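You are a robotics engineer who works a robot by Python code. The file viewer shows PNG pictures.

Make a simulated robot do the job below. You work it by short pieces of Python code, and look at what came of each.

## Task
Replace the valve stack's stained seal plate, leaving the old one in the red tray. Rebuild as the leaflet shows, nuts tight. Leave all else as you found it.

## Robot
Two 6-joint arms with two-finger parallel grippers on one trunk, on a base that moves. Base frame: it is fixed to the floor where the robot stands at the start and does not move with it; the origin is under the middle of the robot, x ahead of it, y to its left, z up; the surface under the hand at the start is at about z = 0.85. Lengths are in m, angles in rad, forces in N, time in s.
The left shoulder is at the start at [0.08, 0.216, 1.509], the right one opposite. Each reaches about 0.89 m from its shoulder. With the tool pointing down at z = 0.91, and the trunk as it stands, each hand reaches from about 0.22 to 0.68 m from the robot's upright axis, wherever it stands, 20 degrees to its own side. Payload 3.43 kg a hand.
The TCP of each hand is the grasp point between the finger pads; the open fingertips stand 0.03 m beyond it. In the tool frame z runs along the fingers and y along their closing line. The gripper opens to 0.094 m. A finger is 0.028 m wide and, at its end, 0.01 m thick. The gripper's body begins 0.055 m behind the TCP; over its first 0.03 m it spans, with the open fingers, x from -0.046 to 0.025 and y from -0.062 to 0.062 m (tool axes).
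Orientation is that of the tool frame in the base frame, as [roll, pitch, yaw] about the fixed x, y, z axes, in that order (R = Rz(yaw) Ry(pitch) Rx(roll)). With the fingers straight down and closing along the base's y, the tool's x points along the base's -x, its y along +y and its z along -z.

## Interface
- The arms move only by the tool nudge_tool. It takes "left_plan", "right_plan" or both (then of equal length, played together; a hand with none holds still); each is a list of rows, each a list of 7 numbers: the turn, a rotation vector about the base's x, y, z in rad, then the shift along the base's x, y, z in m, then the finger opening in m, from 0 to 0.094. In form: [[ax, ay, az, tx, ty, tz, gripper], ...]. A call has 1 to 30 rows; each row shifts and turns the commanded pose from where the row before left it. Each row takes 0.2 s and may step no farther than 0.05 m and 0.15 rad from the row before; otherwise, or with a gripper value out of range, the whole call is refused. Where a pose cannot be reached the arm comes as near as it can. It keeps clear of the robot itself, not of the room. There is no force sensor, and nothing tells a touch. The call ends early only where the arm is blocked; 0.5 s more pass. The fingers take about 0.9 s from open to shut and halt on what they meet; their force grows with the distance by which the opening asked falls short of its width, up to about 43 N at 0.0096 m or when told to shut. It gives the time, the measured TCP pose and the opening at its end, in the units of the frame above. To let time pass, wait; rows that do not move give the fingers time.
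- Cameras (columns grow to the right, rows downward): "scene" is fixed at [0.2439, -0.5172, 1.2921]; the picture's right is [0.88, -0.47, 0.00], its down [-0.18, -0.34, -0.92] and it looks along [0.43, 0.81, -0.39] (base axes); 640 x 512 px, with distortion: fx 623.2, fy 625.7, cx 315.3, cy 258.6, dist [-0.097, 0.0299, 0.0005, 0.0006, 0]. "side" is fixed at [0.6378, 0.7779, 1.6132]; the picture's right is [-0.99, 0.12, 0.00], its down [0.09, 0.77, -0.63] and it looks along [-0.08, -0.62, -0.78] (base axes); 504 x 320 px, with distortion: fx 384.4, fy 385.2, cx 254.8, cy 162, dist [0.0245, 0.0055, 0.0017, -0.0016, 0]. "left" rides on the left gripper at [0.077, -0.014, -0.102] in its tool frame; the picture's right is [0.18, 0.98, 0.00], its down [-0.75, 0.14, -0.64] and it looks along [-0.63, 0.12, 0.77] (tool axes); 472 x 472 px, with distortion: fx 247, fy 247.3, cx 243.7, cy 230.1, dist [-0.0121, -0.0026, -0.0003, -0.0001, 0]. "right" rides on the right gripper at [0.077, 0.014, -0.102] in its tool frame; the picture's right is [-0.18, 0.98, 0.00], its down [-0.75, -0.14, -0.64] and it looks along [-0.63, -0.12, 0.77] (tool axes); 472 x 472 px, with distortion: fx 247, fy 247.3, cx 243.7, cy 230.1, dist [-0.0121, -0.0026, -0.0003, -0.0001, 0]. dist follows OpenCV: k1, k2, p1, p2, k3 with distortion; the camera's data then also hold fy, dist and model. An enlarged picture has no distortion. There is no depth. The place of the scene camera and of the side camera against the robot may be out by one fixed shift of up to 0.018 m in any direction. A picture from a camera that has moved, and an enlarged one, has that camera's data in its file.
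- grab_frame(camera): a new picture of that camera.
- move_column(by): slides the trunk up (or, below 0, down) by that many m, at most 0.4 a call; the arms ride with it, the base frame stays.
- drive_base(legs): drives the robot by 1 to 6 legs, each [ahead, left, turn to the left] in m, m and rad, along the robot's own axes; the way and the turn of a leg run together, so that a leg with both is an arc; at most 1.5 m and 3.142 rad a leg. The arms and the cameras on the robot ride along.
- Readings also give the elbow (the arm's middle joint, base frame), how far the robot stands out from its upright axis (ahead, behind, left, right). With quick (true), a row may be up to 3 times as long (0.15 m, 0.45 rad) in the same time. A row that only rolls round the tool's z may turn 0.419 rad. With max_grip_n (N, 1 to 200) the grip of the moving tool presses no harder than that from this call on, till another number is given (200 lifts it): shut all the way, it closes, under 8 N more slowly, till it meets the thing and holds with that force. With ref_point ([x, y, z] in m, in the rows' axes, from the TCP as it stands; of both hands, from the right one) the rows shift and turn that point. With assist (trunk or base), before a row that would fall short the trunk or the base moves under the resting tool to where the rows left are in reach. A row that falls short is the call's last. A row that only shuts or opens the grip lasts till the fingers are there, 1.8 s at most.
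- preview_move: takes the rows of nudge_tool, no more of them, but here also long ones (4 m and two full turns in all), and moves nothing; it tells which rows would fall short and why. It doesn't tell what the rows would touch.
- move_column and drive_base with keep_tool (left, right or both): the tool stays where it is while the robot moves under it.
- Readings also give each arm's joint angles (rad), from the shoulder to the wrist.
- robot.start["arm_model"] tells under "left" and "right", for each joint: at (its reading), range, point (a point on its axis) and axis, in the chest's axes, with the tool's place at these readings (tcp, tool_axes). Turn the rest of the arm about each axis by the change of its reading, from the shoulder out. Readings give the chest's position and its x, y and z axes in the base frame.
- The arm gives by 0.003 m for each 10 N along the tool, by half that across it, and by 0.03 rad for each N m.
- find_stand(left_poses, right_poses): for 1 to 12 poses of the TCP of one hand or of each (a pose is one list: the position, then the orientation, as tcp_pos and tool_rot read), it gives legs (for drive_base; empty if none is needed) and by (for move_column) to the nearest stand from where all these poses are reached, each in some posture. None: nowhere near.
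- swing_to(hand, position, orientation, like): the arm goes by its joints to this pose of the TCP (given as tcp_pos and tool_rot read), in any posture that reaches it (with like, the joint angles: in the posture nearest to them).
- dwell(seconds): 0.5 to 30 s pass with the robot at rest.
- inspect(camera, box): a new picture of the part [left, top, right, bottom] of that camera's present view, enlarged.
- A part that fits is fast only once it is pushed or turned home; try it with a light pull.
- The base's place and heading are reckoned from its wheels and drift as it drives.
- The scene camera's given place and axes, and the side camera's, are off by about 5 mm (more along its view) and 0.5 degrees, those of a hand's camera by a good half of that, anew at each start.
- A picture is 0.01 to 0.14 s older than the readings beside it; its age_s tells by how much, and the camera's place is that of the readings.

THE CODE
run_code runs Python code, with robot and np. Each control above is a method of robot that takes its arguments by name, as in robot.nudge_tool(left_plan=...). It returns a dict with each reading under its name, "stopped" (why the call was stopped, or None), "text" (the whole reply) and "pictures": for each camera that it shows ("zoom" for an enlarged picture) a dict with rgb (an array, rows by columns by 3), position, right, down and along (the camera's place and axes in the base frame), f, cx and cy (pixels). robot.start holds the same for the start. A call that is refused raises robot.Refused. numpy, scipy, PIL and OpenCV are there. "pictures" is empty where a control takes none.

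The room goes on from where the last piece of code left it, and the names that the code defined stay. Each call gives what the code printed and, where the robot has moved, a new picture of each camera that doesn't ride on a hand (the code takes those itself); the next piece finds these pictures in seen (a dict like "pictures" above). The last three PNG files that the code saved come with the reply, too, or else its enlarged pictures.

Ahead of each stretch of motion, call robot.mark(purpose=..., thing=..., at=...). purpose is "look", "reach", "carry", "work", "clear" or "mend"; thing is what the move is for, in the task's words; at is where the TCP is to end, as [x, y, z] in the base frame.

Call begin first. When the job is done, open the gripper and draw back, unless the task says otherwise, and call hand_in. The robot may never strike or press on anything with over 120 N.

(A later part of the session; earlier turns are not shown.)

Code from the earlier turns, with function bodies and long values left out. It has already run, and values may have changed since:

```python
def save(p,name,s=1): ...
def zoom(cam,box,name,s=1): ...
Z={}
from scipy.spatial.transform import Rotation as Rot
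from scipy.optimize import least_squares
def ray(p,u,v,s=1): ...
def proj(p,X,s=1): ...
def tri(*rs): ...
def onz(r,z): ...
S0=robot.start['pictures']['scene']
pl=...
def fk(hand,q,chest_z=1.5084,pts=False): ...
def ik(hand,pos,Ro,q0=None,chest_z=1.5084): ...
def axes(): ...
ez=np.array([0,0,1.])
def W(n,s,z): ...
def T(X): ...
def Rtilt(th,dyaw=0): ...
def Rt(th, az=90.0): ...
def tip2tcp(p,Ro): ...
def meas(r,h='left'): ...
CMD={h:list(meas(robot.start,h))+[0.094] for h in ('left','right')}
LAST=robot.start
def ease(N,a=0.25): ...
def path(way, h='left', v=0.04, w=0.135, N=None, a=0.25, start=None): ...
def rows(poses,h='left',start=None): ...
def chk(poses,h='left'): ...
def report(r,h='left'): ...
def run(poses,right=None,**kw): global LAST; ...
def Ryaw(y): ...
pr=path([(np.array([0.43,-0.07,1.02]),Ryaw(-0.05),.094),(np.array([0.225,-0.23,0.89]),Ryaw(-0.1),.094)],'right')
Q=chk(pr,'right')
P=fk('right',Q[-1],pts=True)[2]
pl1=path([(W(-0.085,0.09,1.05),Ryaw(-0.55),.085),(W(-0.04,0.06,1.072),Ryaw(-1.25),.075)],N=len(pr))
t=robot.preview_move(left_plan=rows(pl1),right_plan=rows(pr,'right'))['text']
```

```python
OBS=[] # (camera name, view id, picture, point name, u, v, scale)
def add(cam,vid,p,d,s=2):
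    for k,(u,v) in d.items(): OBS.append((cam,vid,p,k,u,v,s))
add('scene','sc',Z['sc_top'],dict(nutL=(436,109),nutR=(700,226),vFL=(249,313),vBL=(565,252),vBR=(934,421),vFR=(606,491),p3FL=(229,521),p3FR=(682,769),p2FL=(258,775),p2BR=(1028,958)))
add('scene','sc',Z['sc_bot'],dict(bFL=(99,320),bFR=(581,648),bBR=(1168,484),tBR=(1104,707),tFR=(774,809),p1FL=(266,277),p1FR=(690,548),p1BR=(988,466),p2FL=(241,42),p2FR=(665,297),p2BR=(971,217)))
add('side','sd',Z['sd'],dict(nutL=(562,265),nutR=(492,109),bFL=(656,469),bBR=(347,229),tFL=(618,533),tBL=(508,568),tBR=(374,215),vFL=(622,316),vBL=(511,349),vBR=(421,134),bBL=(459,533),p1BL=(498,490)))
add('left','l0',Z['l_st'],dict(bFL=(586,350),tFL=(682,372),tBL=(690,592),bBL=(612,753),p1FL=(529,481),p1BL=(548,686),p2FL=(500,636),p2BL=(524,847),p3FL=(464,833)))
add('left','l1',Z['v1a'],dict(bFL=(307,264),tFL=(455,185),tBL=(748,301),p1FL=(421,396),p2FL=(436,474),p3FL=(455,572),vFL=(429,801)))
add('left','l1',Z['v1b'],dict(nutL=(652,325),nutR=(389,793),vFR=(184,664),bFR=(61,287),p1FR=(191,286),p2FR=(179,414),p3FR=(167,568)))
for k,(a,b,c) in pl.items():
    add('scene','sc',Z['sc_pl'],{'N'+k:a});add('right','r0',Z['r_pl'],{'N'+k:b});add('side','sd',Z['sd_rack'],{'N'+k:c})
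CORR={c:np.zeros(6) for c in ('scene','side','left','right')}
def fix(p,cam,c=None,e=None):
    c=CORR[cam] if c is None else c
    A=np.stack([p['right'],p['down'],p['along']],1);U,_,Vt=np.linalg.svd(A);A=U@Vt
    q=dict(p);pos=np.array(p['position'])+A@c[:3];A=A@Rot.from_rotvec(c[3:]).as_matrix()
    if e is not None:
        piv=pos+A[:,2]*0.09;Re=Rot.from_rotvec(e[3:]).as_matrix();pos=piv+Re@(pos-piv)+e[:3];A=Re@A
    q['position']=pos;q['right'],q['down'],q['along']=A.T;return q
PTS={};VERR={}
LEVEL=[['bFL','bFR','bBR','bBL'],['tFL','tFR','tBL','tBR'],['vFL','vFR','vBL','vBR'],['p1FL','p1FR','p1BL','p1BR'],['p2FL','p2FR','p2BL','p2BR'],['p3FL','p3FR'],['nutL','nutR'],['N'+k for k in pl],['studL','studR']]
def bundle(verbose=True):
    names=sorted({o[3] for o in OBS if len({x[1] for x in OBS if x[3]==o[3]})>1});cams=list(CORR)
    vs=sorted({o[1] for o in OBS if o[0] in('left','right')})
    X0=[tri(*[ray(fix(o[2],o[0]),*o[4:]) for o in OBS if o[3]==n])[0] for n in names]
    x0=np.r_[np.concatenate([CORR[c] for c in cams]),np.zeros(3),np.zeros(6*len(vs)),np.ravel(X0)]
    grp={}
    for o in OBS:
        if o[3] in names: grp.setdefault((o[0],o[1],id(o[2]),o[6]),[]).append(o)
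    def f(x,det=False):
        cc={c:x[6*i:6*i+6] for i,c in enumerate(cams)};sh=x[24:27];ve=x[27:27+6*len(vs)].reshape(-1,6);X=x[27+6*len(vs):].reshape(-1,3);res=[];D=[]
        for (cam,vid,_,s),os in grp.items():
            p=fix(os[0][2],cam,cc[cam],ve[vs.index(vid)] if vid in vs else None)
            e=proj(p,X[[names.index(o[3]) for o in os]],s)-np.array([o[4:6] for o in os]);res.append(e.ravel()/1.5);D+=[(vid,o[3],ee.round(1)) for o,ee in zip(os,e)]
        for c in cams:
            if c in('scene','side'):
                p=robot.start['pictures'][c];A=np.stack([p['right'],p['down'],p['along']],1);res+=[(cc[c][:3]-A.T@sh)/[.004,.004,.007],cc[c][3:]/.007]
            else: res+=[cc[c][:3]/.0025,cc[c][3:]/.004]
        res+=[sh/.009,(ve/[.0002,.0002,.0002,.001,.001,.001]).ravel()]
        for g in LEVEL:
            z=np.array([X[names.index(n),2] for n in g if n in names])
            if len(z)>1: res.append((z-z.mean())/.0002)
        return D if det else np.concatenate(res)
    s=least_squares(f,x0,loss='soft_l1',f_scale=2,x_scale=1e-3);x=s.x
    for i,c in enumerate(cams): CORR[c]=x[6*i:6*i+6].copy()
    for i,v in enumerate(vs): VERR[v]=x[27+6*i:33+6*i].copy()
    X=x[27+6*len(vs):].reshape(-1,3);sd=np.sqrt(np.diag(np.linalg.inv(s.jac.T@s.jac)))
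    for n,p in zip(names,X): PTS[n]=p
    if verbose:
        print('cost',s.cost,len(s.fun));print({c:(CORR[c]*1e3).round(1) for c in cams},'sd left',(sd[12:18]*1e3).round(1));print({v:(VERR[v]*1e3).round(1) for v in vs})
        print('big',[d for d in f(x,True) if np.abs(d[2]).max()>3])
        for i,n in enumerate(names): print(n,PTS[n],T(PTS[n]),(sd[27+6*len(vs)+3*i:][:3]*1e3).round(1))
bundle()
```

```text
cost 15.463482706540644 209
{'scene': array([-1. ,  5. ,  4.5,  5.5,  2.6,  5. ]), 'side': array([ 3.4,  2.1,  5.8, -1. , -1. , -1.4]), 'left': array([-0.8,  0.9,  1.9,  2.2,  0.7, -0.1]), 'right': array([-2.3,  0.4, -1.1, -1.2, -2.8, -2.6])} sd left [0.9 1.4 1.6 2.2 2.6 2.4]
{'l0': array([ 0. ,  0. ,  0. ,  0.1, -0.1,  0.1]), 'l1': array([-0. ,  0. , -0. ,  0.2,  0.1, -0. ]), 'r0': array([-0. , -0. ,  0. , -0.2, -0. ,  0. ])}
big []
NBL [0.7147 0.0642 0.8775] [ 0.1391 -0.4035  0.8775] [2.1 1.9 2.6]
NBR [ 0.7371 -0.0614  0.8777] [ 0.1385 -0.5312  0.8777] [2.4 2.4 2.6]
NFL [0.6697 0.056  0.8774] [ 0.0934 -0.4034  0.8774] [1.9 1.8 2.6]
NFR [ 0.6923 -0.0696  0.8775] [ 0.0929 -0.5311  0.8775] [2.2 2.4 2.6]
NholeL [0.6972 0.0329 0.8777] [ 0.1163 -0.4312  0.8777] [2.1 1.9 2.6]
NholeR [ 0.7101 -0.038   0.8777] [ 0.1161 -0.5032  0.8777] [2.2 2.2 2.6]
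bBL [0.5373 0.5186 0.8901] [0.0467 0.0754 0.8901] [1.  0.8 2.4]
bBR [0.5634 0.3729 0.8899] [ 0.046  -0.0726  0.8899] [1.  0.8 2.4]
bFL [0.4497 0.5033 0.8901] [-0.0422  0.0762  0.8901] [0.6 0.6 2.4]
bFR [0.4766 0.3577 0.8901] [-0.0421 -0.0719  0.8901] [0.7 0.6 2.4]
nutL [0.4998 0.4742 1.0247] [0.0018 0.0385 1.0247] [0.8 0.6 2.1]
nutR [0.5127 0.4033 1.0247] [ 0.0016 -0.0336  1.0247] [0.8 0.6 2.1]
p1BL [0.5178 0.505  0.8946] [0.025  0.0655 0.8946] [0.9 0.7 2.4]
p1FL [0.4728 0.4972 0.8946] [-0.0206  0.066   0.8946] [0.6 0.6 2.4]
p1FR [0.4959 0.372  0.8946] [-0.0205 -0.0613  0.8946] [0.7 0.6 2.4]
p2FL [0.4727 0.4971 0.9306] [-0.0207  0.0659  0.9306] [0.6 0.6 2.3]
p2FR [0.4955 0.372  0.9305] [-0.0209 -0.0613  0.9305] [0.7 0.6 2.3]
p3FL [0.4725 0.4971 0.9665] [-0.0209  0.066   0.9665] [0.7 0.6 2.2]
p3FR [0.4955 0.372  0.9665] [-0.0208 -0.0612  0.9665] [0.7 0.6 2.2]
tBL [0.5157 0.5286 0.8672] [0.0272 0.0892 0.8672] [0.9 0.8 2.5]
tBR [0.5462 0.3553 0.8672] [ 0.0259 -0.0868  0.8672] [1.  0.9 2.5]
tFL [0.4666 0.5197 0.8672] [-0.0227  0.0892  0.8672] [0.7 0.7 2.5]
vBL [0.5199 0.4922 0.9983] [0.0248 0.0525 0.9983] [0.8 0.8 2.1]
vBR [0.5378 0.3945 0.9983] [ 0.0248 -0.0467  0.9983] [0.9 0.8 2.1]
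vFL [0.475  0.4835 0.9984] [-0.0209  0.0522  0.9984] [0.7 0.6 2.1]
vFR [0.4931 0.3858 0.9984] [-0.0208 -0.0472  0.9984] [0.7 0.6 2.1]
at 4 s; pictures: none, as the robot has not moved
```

```python
def pz(p,cam,uv,z,s=2,e=None): return onz(ray(fix(p,cam,None,e),*uv,s),z)
def polyfit12(P):
    P=np.array(P)[:,:2]
    s=least_squares(lambda x:np.linalg.norm(P-x[:2],axis=1)-x[2],np.r_[P.mean(0),.015]).x
    a=np.arctan2(*(P-s[:2]).T[::-1]);ph=np.angle(np.exp(12j*a).mean())/12
    return s,np.degrees(ph)
print(polyfit12([pz(Z['v1b'],'left',uv,1.0247) for uv in [(640,194),(565,224),(510,285),(495,350),(527,410),(590,440),(665,442),(720,202)]]))
print(polyfit12([pz(Z['v1b'],'left',uv,1.0247) for uv in [(367,707),(305,733),(267,770),(264,808),(297,845),(437,712),(493,736),(514,772),(502,817),(460,855)]]))
```

```text
(array([0.4998, 0.4739, 0.0148]), np.float64(10.228037462566046))
(array([0.5127, 0.4035, 0.0147]), np.float64(10.732971068685062))
at 4 s; pictures: none, as the robot has not moved
```

```python
Y0=np.radians(-124.6)
p=path([(np.array([0.4998,0.4740,1.064]),Ryaw(Y0),.052)])
chk(p);r=run(p)
V2=robot.grab_frame(camera='left');save(V2['pictures']['left'],'a.png',2)
print(proj(fix(V2['pictures']['left'],'left'),np.array([PTS[k] for k in ['nutL','nutR','bBL','tBL','tFL','vBL','vBR']])))
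```

```text
left 10 rows; worst 0.0 at 0 min [ 0.55  0.35  0.    1.51  0.   -1.99 -2.73] max [ 0.63  0.42  0.    1.64  0.   -1.93 -1.9 ]
t 6.8 stopped None | tcp(T) [0.0027 0.039  1.0634] err mm [ 0.9  0.6 -0.6] rot err [-0.0036  0.0018 -0.0019] grip 0.0522 q [0.552, 0.428, 0.0, 1.497, 0.002, -1.929, -2.726] chest 1.5084
[[244.4961 181.7922]
 [295.811  249.1262]
 [262.1335  54.5819]
 [236.6153  51.9142]
 [198.0461  84.5035]
 [261.4132 128.2864]
 [321.8363 225.9061]]
at 7 s; pictures: scene, side, a.png
```

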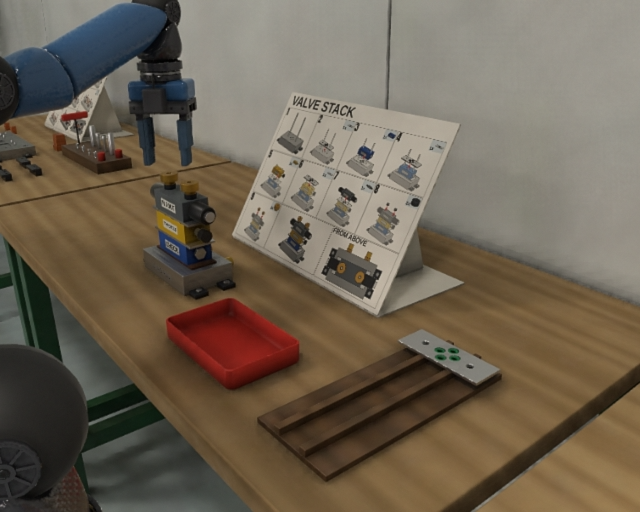

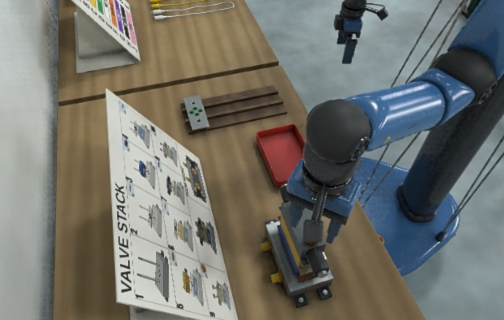

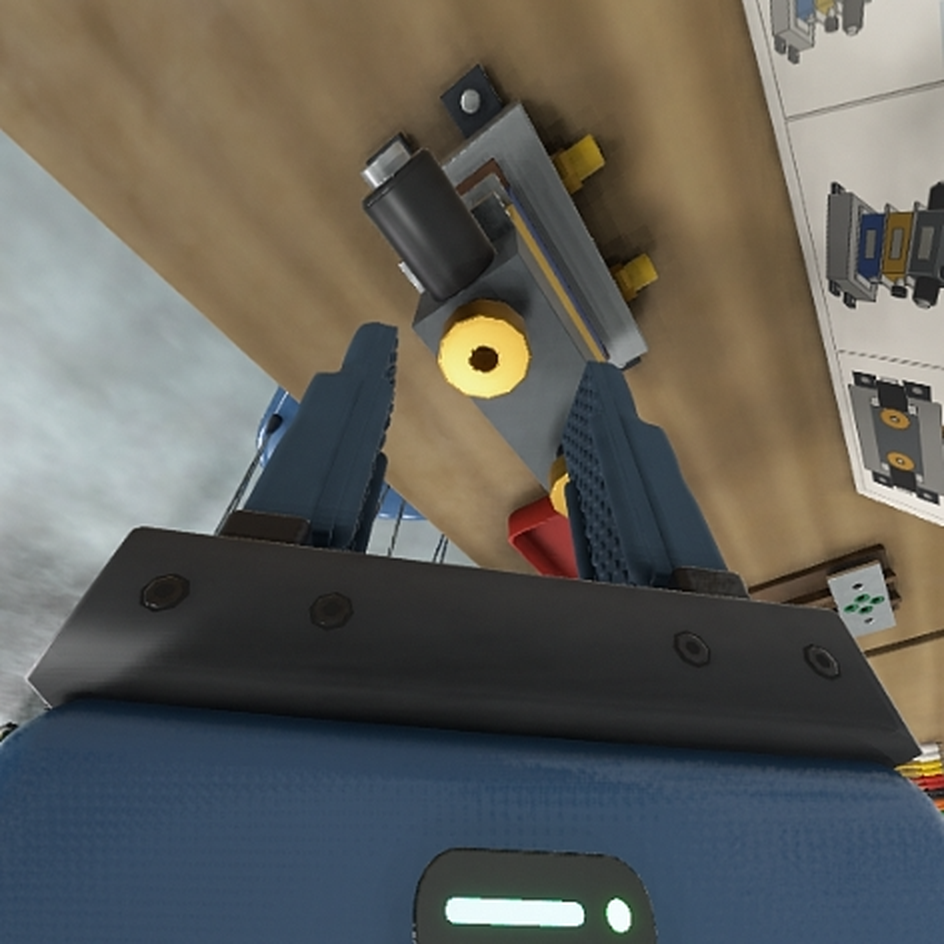

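```python
Z['v2a']=zoom('left',[195,30,335,205],'a.png',2)
Z['v2b']=zoom('left',[390,260,470,330],'b.png',2)
Z['sc_h2']=zoom('scene',[115,110,215,200],'c.png',2)
```

```text
at 7 s; pictures: a.png, b.png, c.png
```

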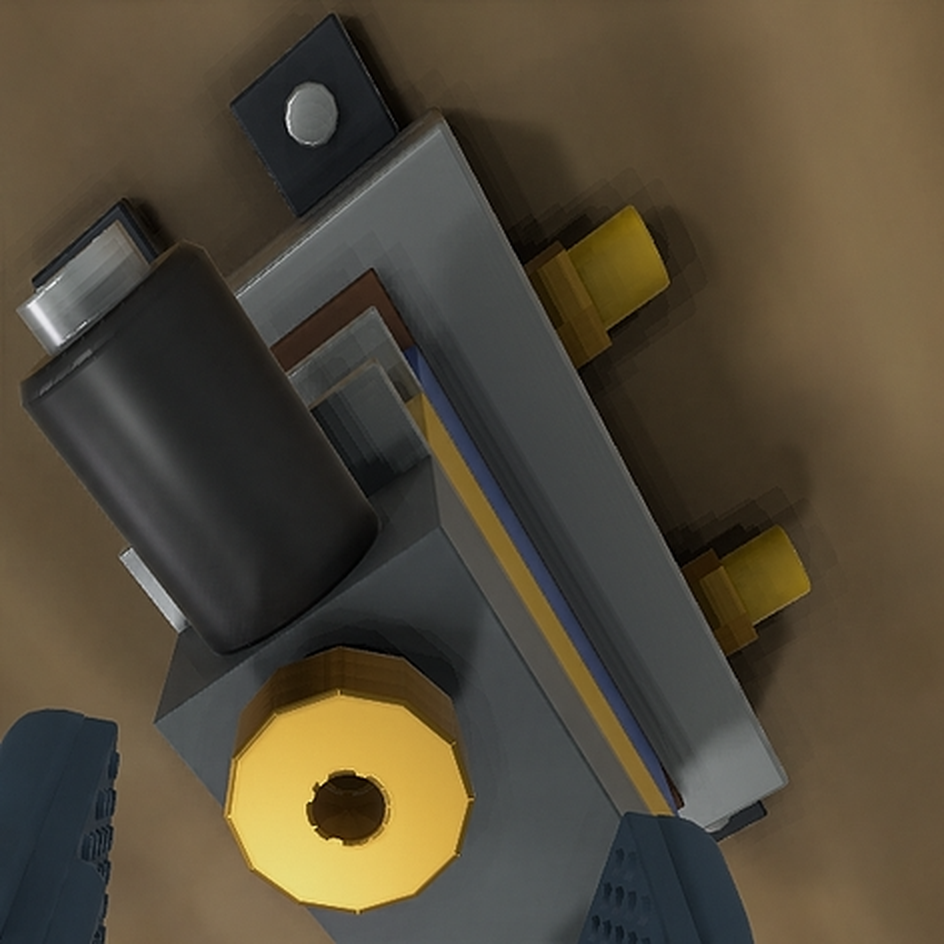

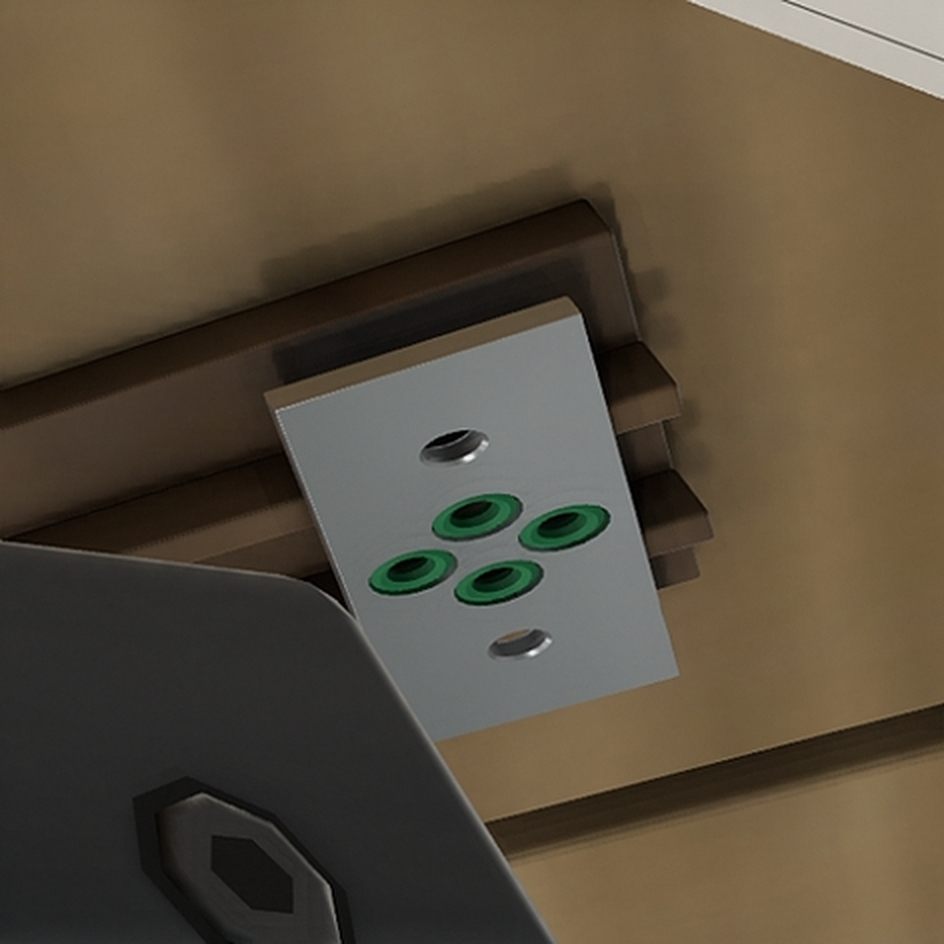

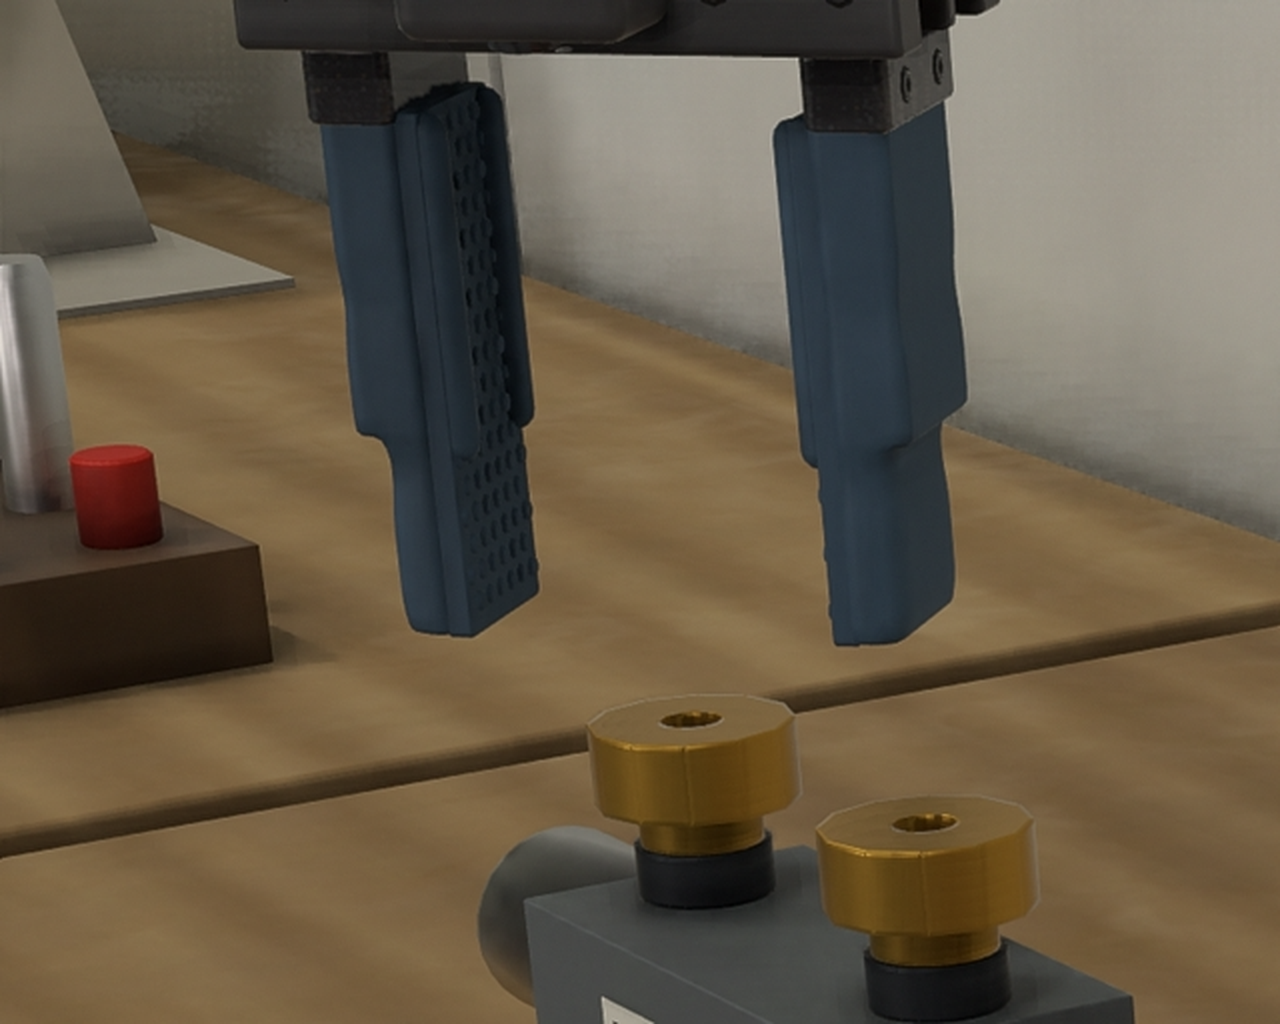

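```python
add('left','l2',Z['v2a'],dict(nutL=(348,807),tBL=(311,115),bBL=(440,122),bBR=(785,785),p1BL=(373,270),p2BL=(375,310),p3BL=(379,364),vBL=(440,527),vFL=(155,722)))
add('left','l2',Z['v2b'],dict(NFL=(276,410),NBL=(581,316),NBR=(679,674),NholeL=(454,446),NholeR=(520,644)))
bundle()
p,Ro=meas(V2) if 'left_tcp_pos' in V2 else meas(LAST)
w=LAST['left_grip_width']/2
tips=np.array([[sx*.0135,sy*w,.03] for sx in(-1,1) for sy in(-1,1)])
print(proj(fix(Z['sc_h2'],'scene'),p+tips@Ro.T,2))
print(proj(fix(Z['v2a'],'left'),p+tips@Ro.T,2))
```

```text
cost 30.852760462361736 244
{'scene': array([ 2.1,  3.3, -0.2,  2.5,  1.2,  5.9]), 'side': array([ 0.9,  3.2,  0.2, -0.8, -0.2, -3.1]), 'left': array([ 1.2,  0.6,  1.3,  4. ,  0. , -2.2]), 'right': array([-2.9,  1.2,  0.2, -2.3, -3.5, -4.3])} sd left [0.5 1.3 1.5 1.6 2.  2. ]
{'l0': array([ 0.2,  0. ,  0.1,  0.2, -0.6,  0.5]), 'l1': array([-0.3,  0.2, -0.1,  0.6,  1.2,  0.2]), 'l2': array([ 0.1, -0.2,  0. , -0.3, -0.3, -0.6]), 'r0': array([ 0. , -0. ,  0. , -0.3, -0.1,  0.1])}
big [('l0', 'bBL', array([ 5.4, -1.6]))]
NBL [0.7172 0.0629 0.8759] [ 0.1414 -0.4053  0.8759] [1.5 1.6 2.2]
NBR [ 0.7404 -0.0632  0.8758] [ 0.1414 -0.5335  0.8758] [1.8 2.1 2.3]
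NFL [0.6722 0.0548 0.8757] [ 0.0957 -0.4051  0.8757] [1.4 1.6 2.2]
NFR [ 0.6952 -0.0715  0.8758] [ 0.0955 -0.5335  0.8758] [1.6 2.1 2.3]
NholeL [0.6999 0.0316 0.8759] [ 0.1187 -0.4329  0.8759] [1.5 1.7 2.3]
NholeR [ 0.713  -0.0397  0.876 ] [ 0.1187 -0.5054  0.876 ] [1.7 2.  2.3]
bBL [0.5379 0.5213 0.8883] [0.0477 0.078  0.8883] [0.6 0.5 2.2]
bBR [0.5647 0.3738 0.888 ] [ 0.0475 -0.072   0.888 ] [0.7 0.6 2.2]
bFL [0.4502 0.505  0.8882] [-0.0414  0.0777  0.8882] [0.3 0.4 2.2]
bFR [0.4775 0.3586 0.8883] [-0.0411 -0.0711  0.8883] [0.5 0.5 2.2]
nutL [0.501  0.4757 1.0238] [0.0032 0.0398 1.0238] [0.4 0.3 2. ]
nutR [0.5141 0.4045 1.0238] [ 0.0032 -0.0326  1.0238] [0.5 0.4 2. ]
p1BL [0.5188 0.5069 0.8927] [0.0263 0.0672 0.8927] [0.6 0.4 2.2]
p1FL [0.4735 0.4988 0.8927] [-0.0197  0.0674  0.8927] [0.4 0.4 2.2]
p1FR [0.497  0.373  0.8928] [-0.0193 -0.0605  0.8928] [0.5 0.5 2.2]
p2BL [0.5188 0.5067 0.929 ] [0.0264 0.0671 0.929 ] [0.6 0.4 2.1]
p2FL [0.4735 0.4987 0.9289] [-0.0196  0.0674  0.9289] [0.4 0.3 2.1]
p2FR [0.4967 0.373  0.9289] [-0.0196 -0.0605  0.9289] [0.5 0.5 2.1]
p3FL [0.4734 0.4988 0.9651] [-0.0197  0.0674  0.9651] [0.4 0.3 2.1]
p3FR [0.4967 0.3731 0.9652] [-0.0195 -0.0604  0.9652] [0.5 0.5 2.1]
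tBL [0.5166 0.5305 0.865 ] [0.0285 0.0908 0.865 ] [0.6 0.5 2.3]
tBR [0.5475 0.3562 0.8651] [ 0.0274 -0.0862  0.8651] [0.7 0.8 2.3]
tFL [0.4671 0.5215 0.865 ] [-0.0218  0.0909  0.865 ] [0.4 0.4 2.3]
vBL [0.5209 0.4931 0.9973] [0.026  0.0533 0.9973] [0.5 0.4 2. ]
vBR [0.5392 0.3954 0.9972] [ 0.0263 -0.0461  0.9972] [0.6 0.7 2. ]
vFL [0.4761 0.485  0.9972] [-0.0195  0.0534  0.9972] [0.4 0.3 2. ]
vFR [0.4944 0.3869 0.9973] [-0.0193 -0.0463  0.9973] [0.5 0.5 2. ]
[[478.9465 674.9599]
 [827.5058 683.532 ]
 [544.1816 629.6756]
 [884.7045 637.7941]]
[[110.7835 919.817 ]
 [538.2751 987.7321]
 [128.6108 706.3067]
 [605.3931 791.1831]]
at 7 s; pictures: none, as the robot has not moved
```

```python
C=np.r_[(PTS['nutL'][:2]+PTS['nutR'][:2])/2,0];YAW=np.radians(10.5);print(C)
b=ray(fix(Z['sc_bot'],'scene'),598,880,2);print('table z',tri(b,(PTS['bFR'],ez)))
NL=PTS['nutL'].copy();NR=PTS['nutR'].copy();ZN=1.033
g=np.r_[NL[:2],ZN]
p=path([(g,Ryaw(Y0),.040)],v=0.012)
r=run(p+[(g,Ryaw(Y0),0.0)])
zoom('left',[185,170,315,300],'a.png',2)
zoom('scene',[125,140,215,212],'b.png',2)
```

```text
[0.5075 0.4401 0.    ]
table z (array([0.4771, 0.3587, 0.8546]), [0.0004, 0.0004])
t 9.0 stopped None | tcp(T) [0.0005 0.0356 1.0342] err mm [ 0.4 -0.6  1.2] rot err [ 0.0017  0.0007 -0.0019] grip 0.0291 q [0.553, 0.412, 0.0, 1.421, -0.003, -1.833, -2.73] chest 1.5084
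at 9 s; pictures: scene, side, a.png, b.png
```

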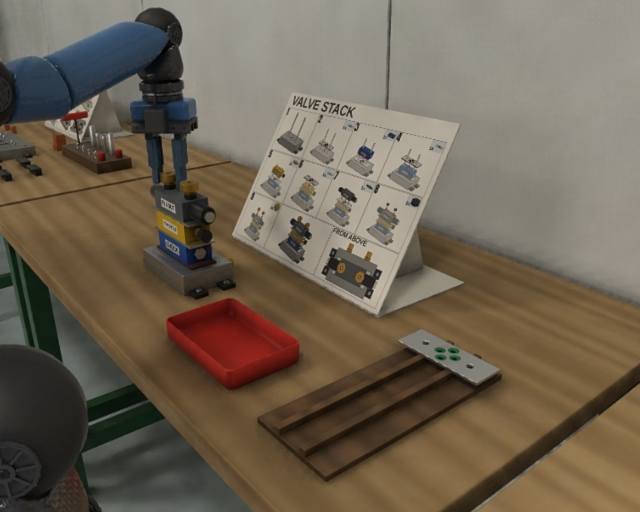

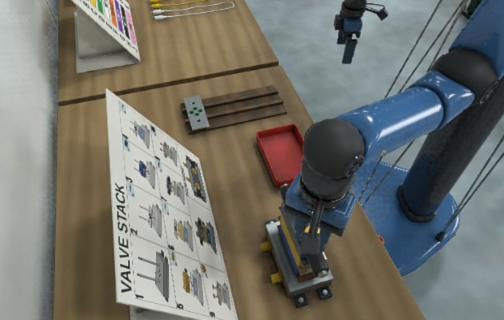

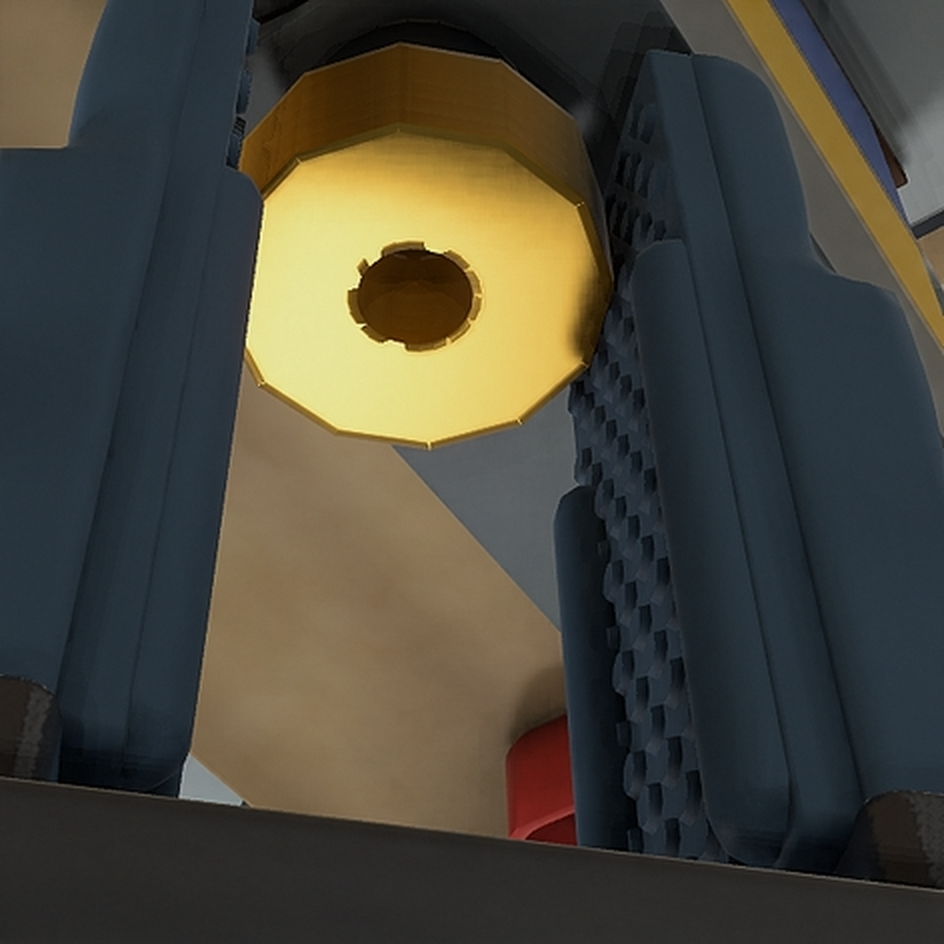

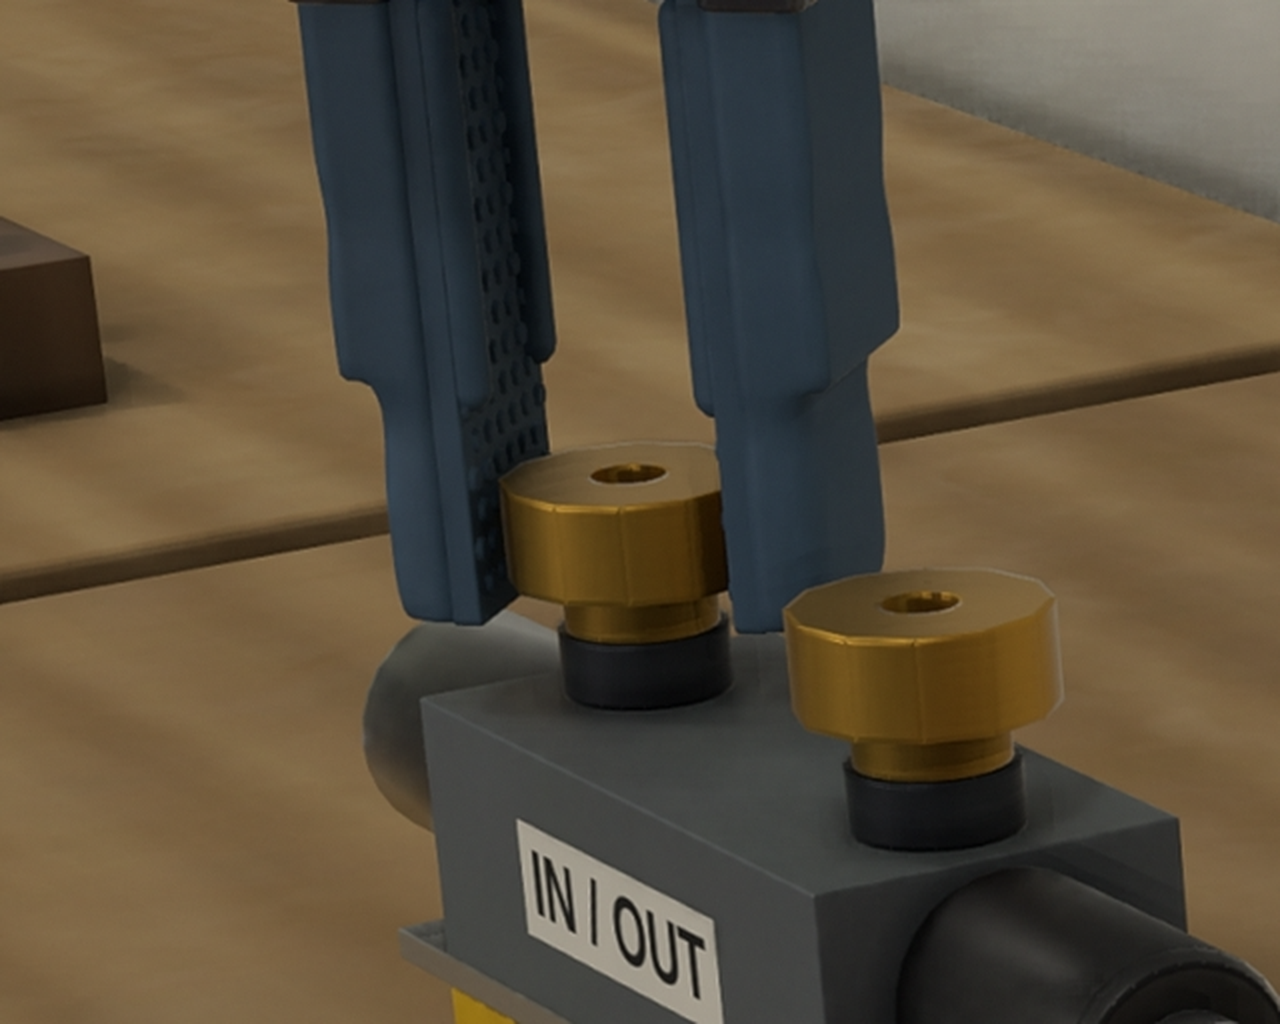

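```python
def roll(dyaw,step=0.3,dz=0,g=None):
    p,Ro,g0=CMD['left'];g=g0 if g is None else g
    n=max(2,int(np.ceil(abs(dyaw)/step/0.8)));e=ease(n,0.2)
    return [(p+ez*dz*t,Rot.from_euler('z',dyaw*t).as_matrix()@Ro,g) for t in e]
robot.mark(purpose='work',thing='left nut',at=list(map(float,CMD['left'][0])))
r=run(roll(np.pi,0.25))
Z['n1']=zoom('left',[185,170,315,300],'a.png',2)
zoom('scene',[125,140,215,212],'b.png',2)
```

```text
t 12.6 stopped None | tcp(T) [-0.0021  0.0329  1.0323] err mm [-2.1 -3.3 -0.7] rot err [-0.0045  0.0023  0.0067] grip 0.0291 q [0.553, 0.41, 0.0, 1.422, 0.005, -1.84, 0.419] chest 1.5085
at 13 s; pictures: scene, side, a.png, b.png
```

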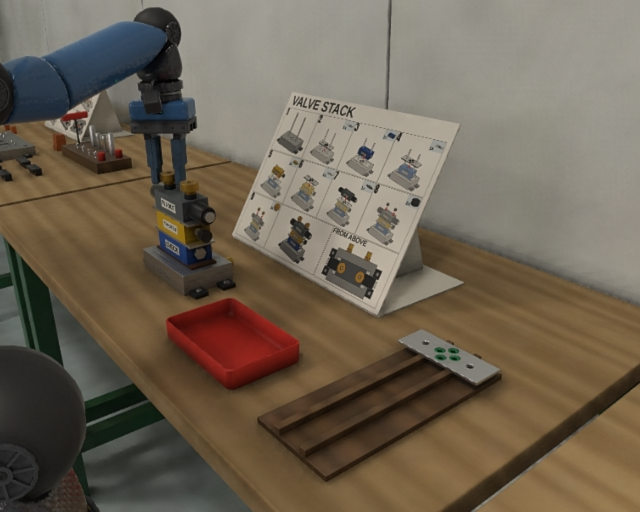

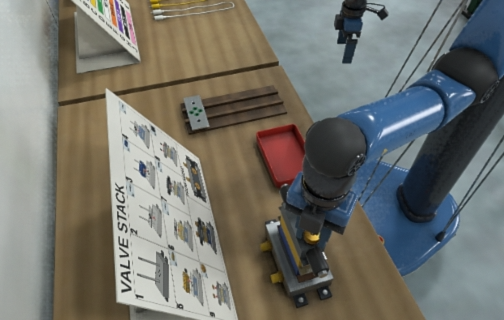

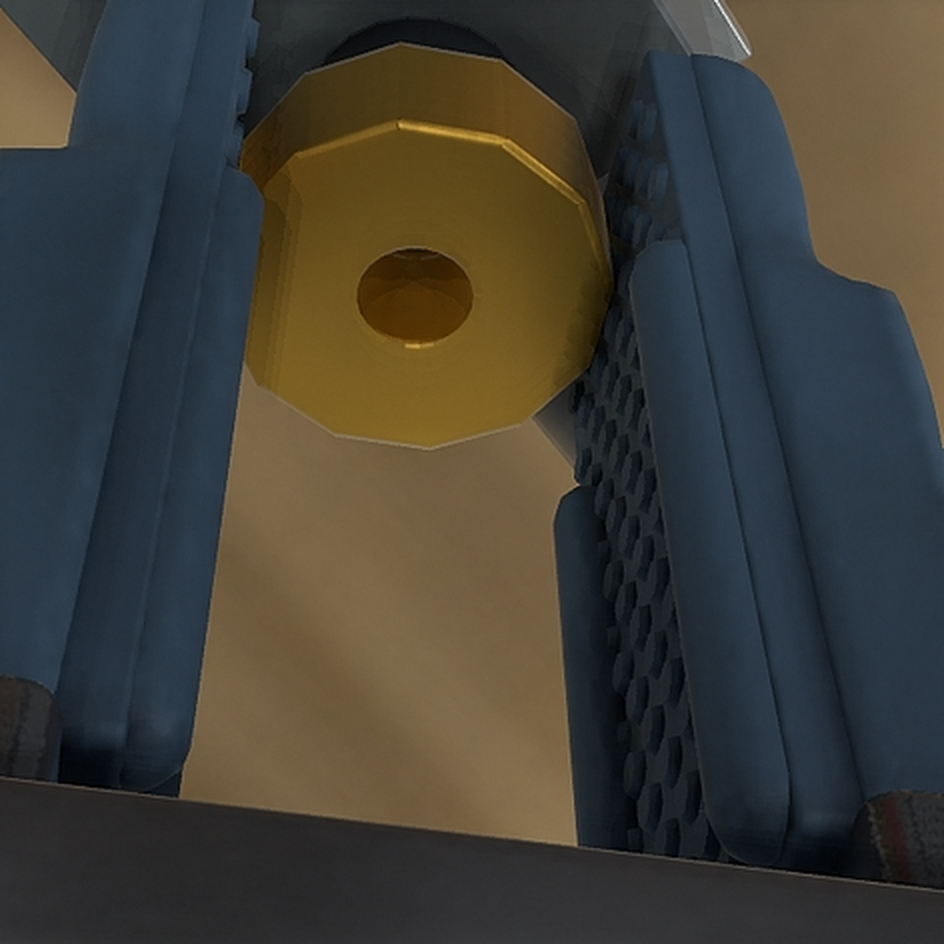

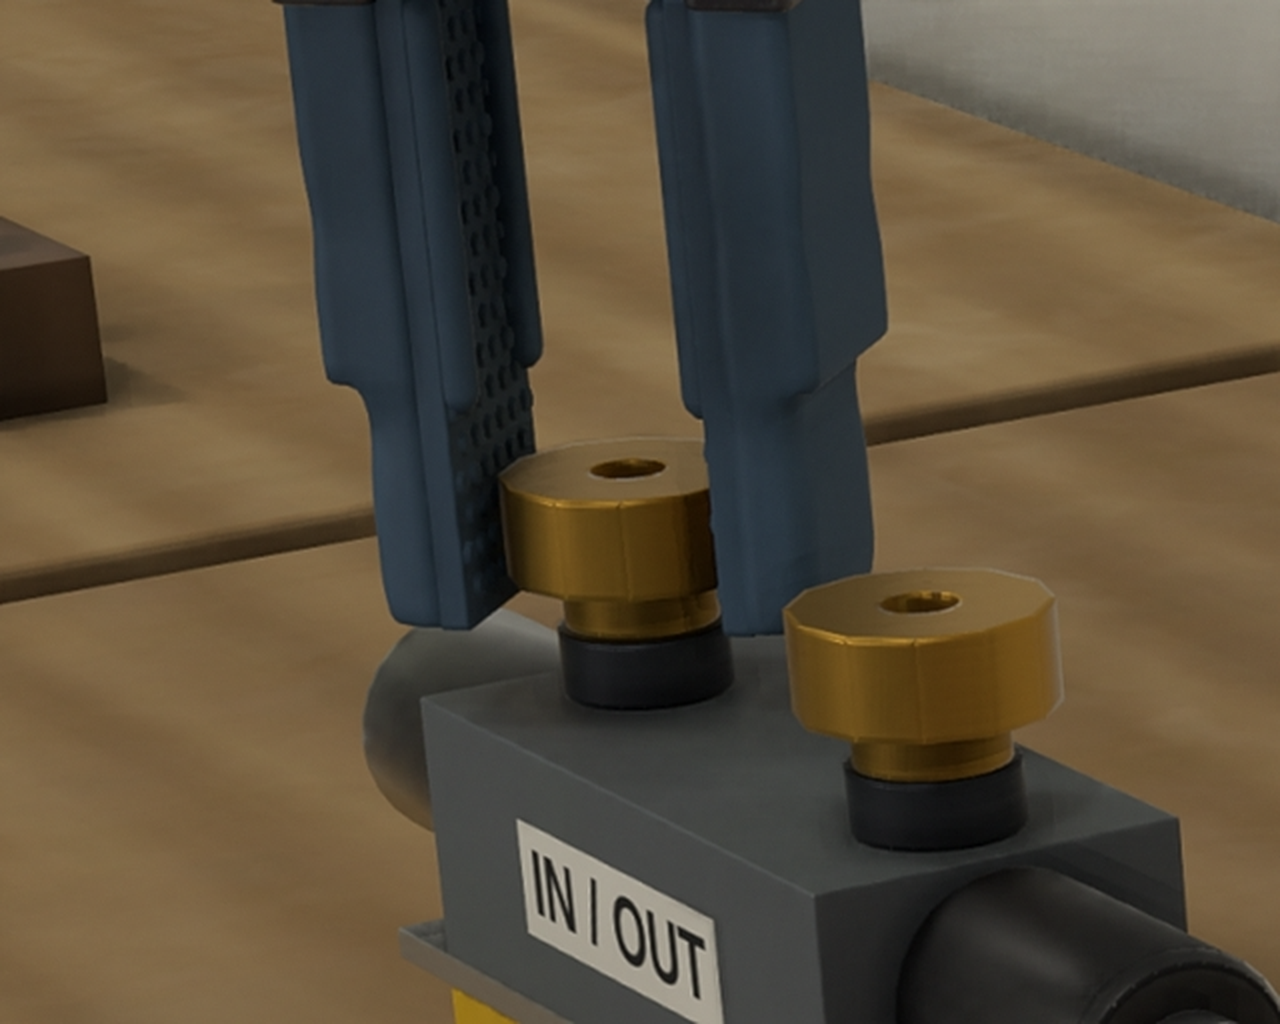

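```python
def getyaw(Ro): return np.arctan2(-Ro[1,0],-Ro[0,0])
AXL=np.r_[NL[:2],0]-0.0021*Ryaw(Y0)[:,0]
def orbit(ax,y0,y1,z0,z1,e=0.0,g=0.0,w=0.148):
    n=int(np.ceil(abs(y1-y0)/w/0.9));out=[]
    for t in ease(n,0.1):
        Ro=Ryaw(y0+(y1-y0)*t);out.append((np.r_[ax[:2],z0+(z1-z0)*t]+e*Ro[:,0],Ro,g))
    return out
Y1=Y0+np.radians(320)
p=orbit(AXL,Y0+np.pi,Y1,ZN+.0006,ZN+.0015,0.0021)
p+=[(p[-1][0]+ez*.0015,p[-1][1],0),(p[-1][0]+ez*.003,p[-1][1],0)]
r=run(p)
Z['n2']=zoom('left',[185,170,315,300],'a.png',2)
zoom('scene',[125,140,215,212],'b.png',2)
```

```text
t 16.9 stopped None | tcp(T) [0.0013 0.036  1.0344] err mm [ 0.7  1.1 -3.1] rot err [ 0.0021 -0.0015  0.0012] grip 0.0291 q [0.55, 0.408, 0.0, 1.435, -0.002, -1.838, 2.861] chest 1.5082
at 17 s; pictures: scene, side, a.png, b.png
```

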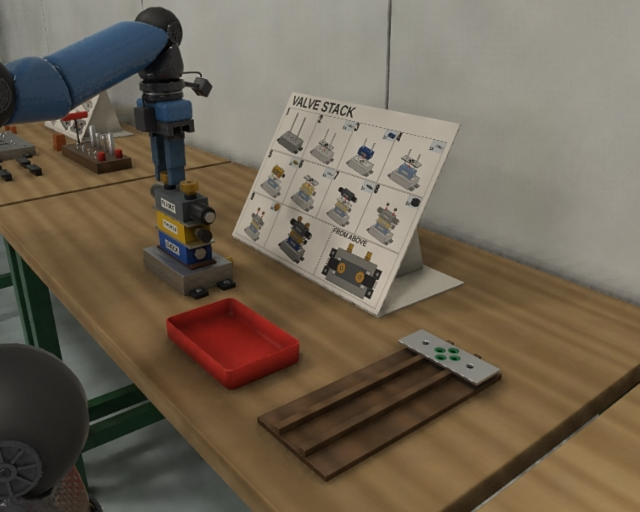

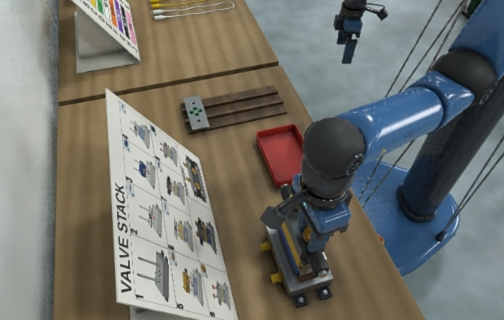

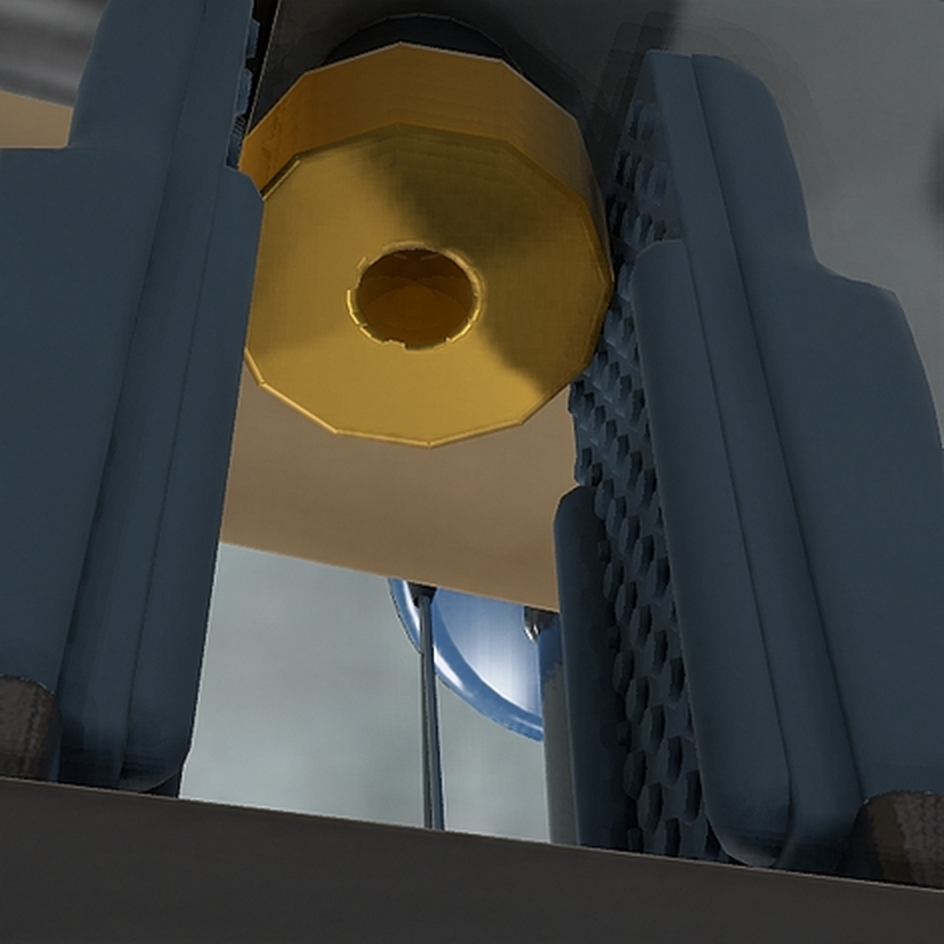

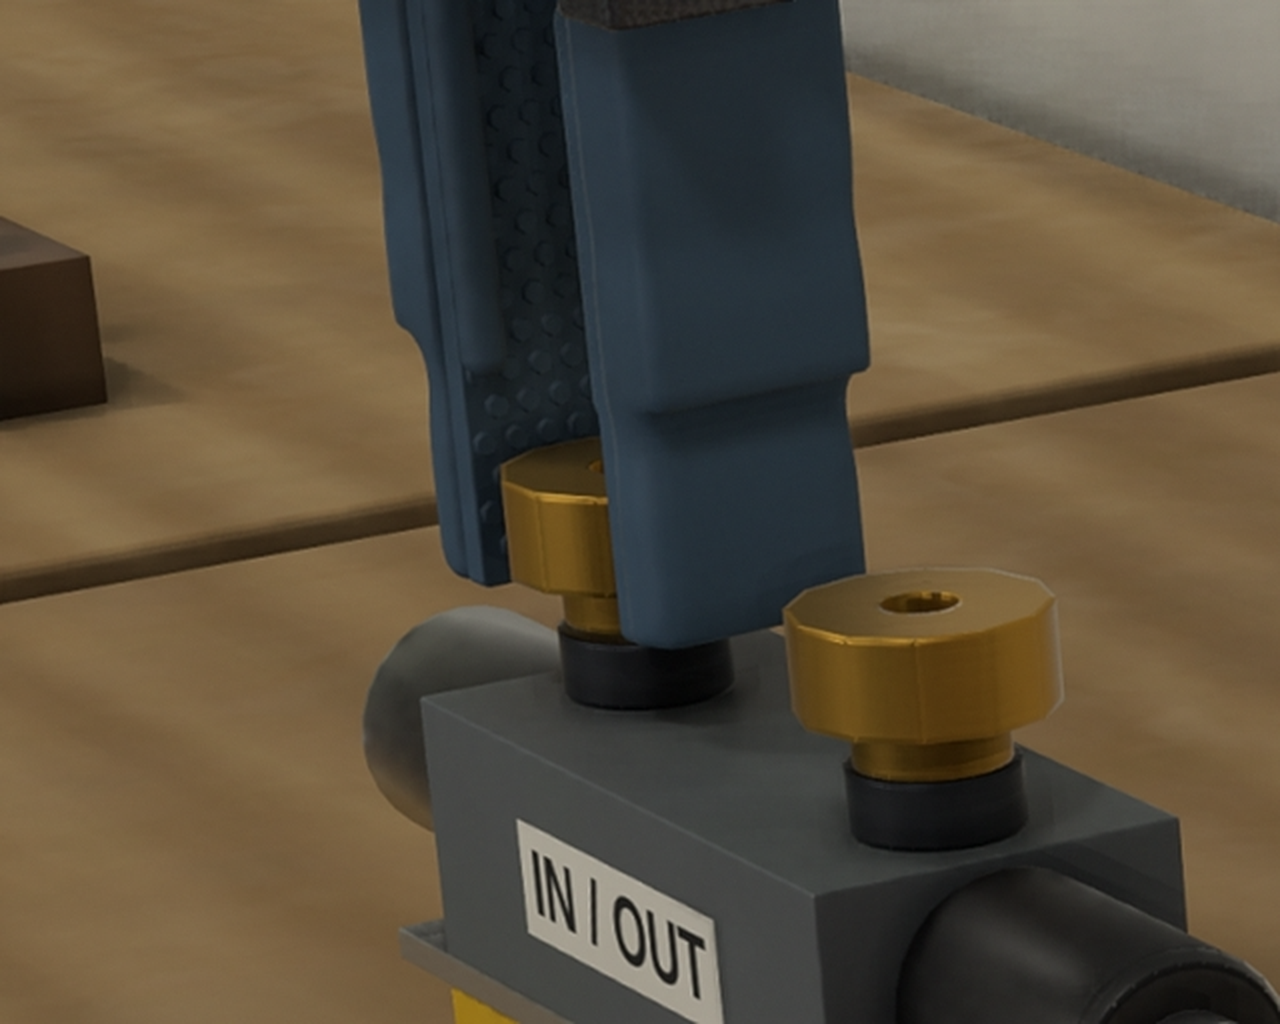

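```python
YA=Y1-np.radians(330);YB=Y1
def regrip(ax,z,dyaw):
    Ro=CMD['left'][1];p=np.r_[ax[:2],z]
    run([(p,Ro,0.039),(p,Ro,0.039),(p,Ro,0.039)]+[(p,r,0.039) for _,r,_ in roll(dyaw,0.4)])
def stroke(dyaw,pull=0.0,step=0.36):
    p,Ro,_=CMD['left'];ps=[(p,Ro,0.0)]+roll(dyaw,step,g=0.0)
    if pull: ps+=[(p+ez*pull*.6,ps[-1][1],0.),(p+ez*pull,ps[-1][1],0.)]
    return run(ps)
regrip(AXL,ZN+.0016,-np.radians(330))
r=stroke(np.radians(330),0.0035)
Z['n3']=zoom('left',[185,170,315,300],'a.png',2)
zoom('scene',[125,140,215,212],'b.png',2)
```

```text
t 21.6 stopped None | tcp(T) [-0.0005  0.0353  1.0356] err mm [0.9 0.6 1. ] rot err [-0.0018 -0.0004 -0.0034] grip 0.0388 q [0.553, 0.41, 0.0, 1.435, 0.0, -1.847, -2.904] chest 1.5088
t 26.9 stopped None | tcp(T) [-0.0001  0.0346  1.0376] err mm [ 1.3 -0.1 -0.5] rot err [-0.0029 -0.0029  0.0002] grip 0.027 q [0.553, 0.408, 0.0, 1.442, 0.002, -1.85, 2.859] chest 1.5074
at 27 s; pictures: scene, side, a.png, b.png
```

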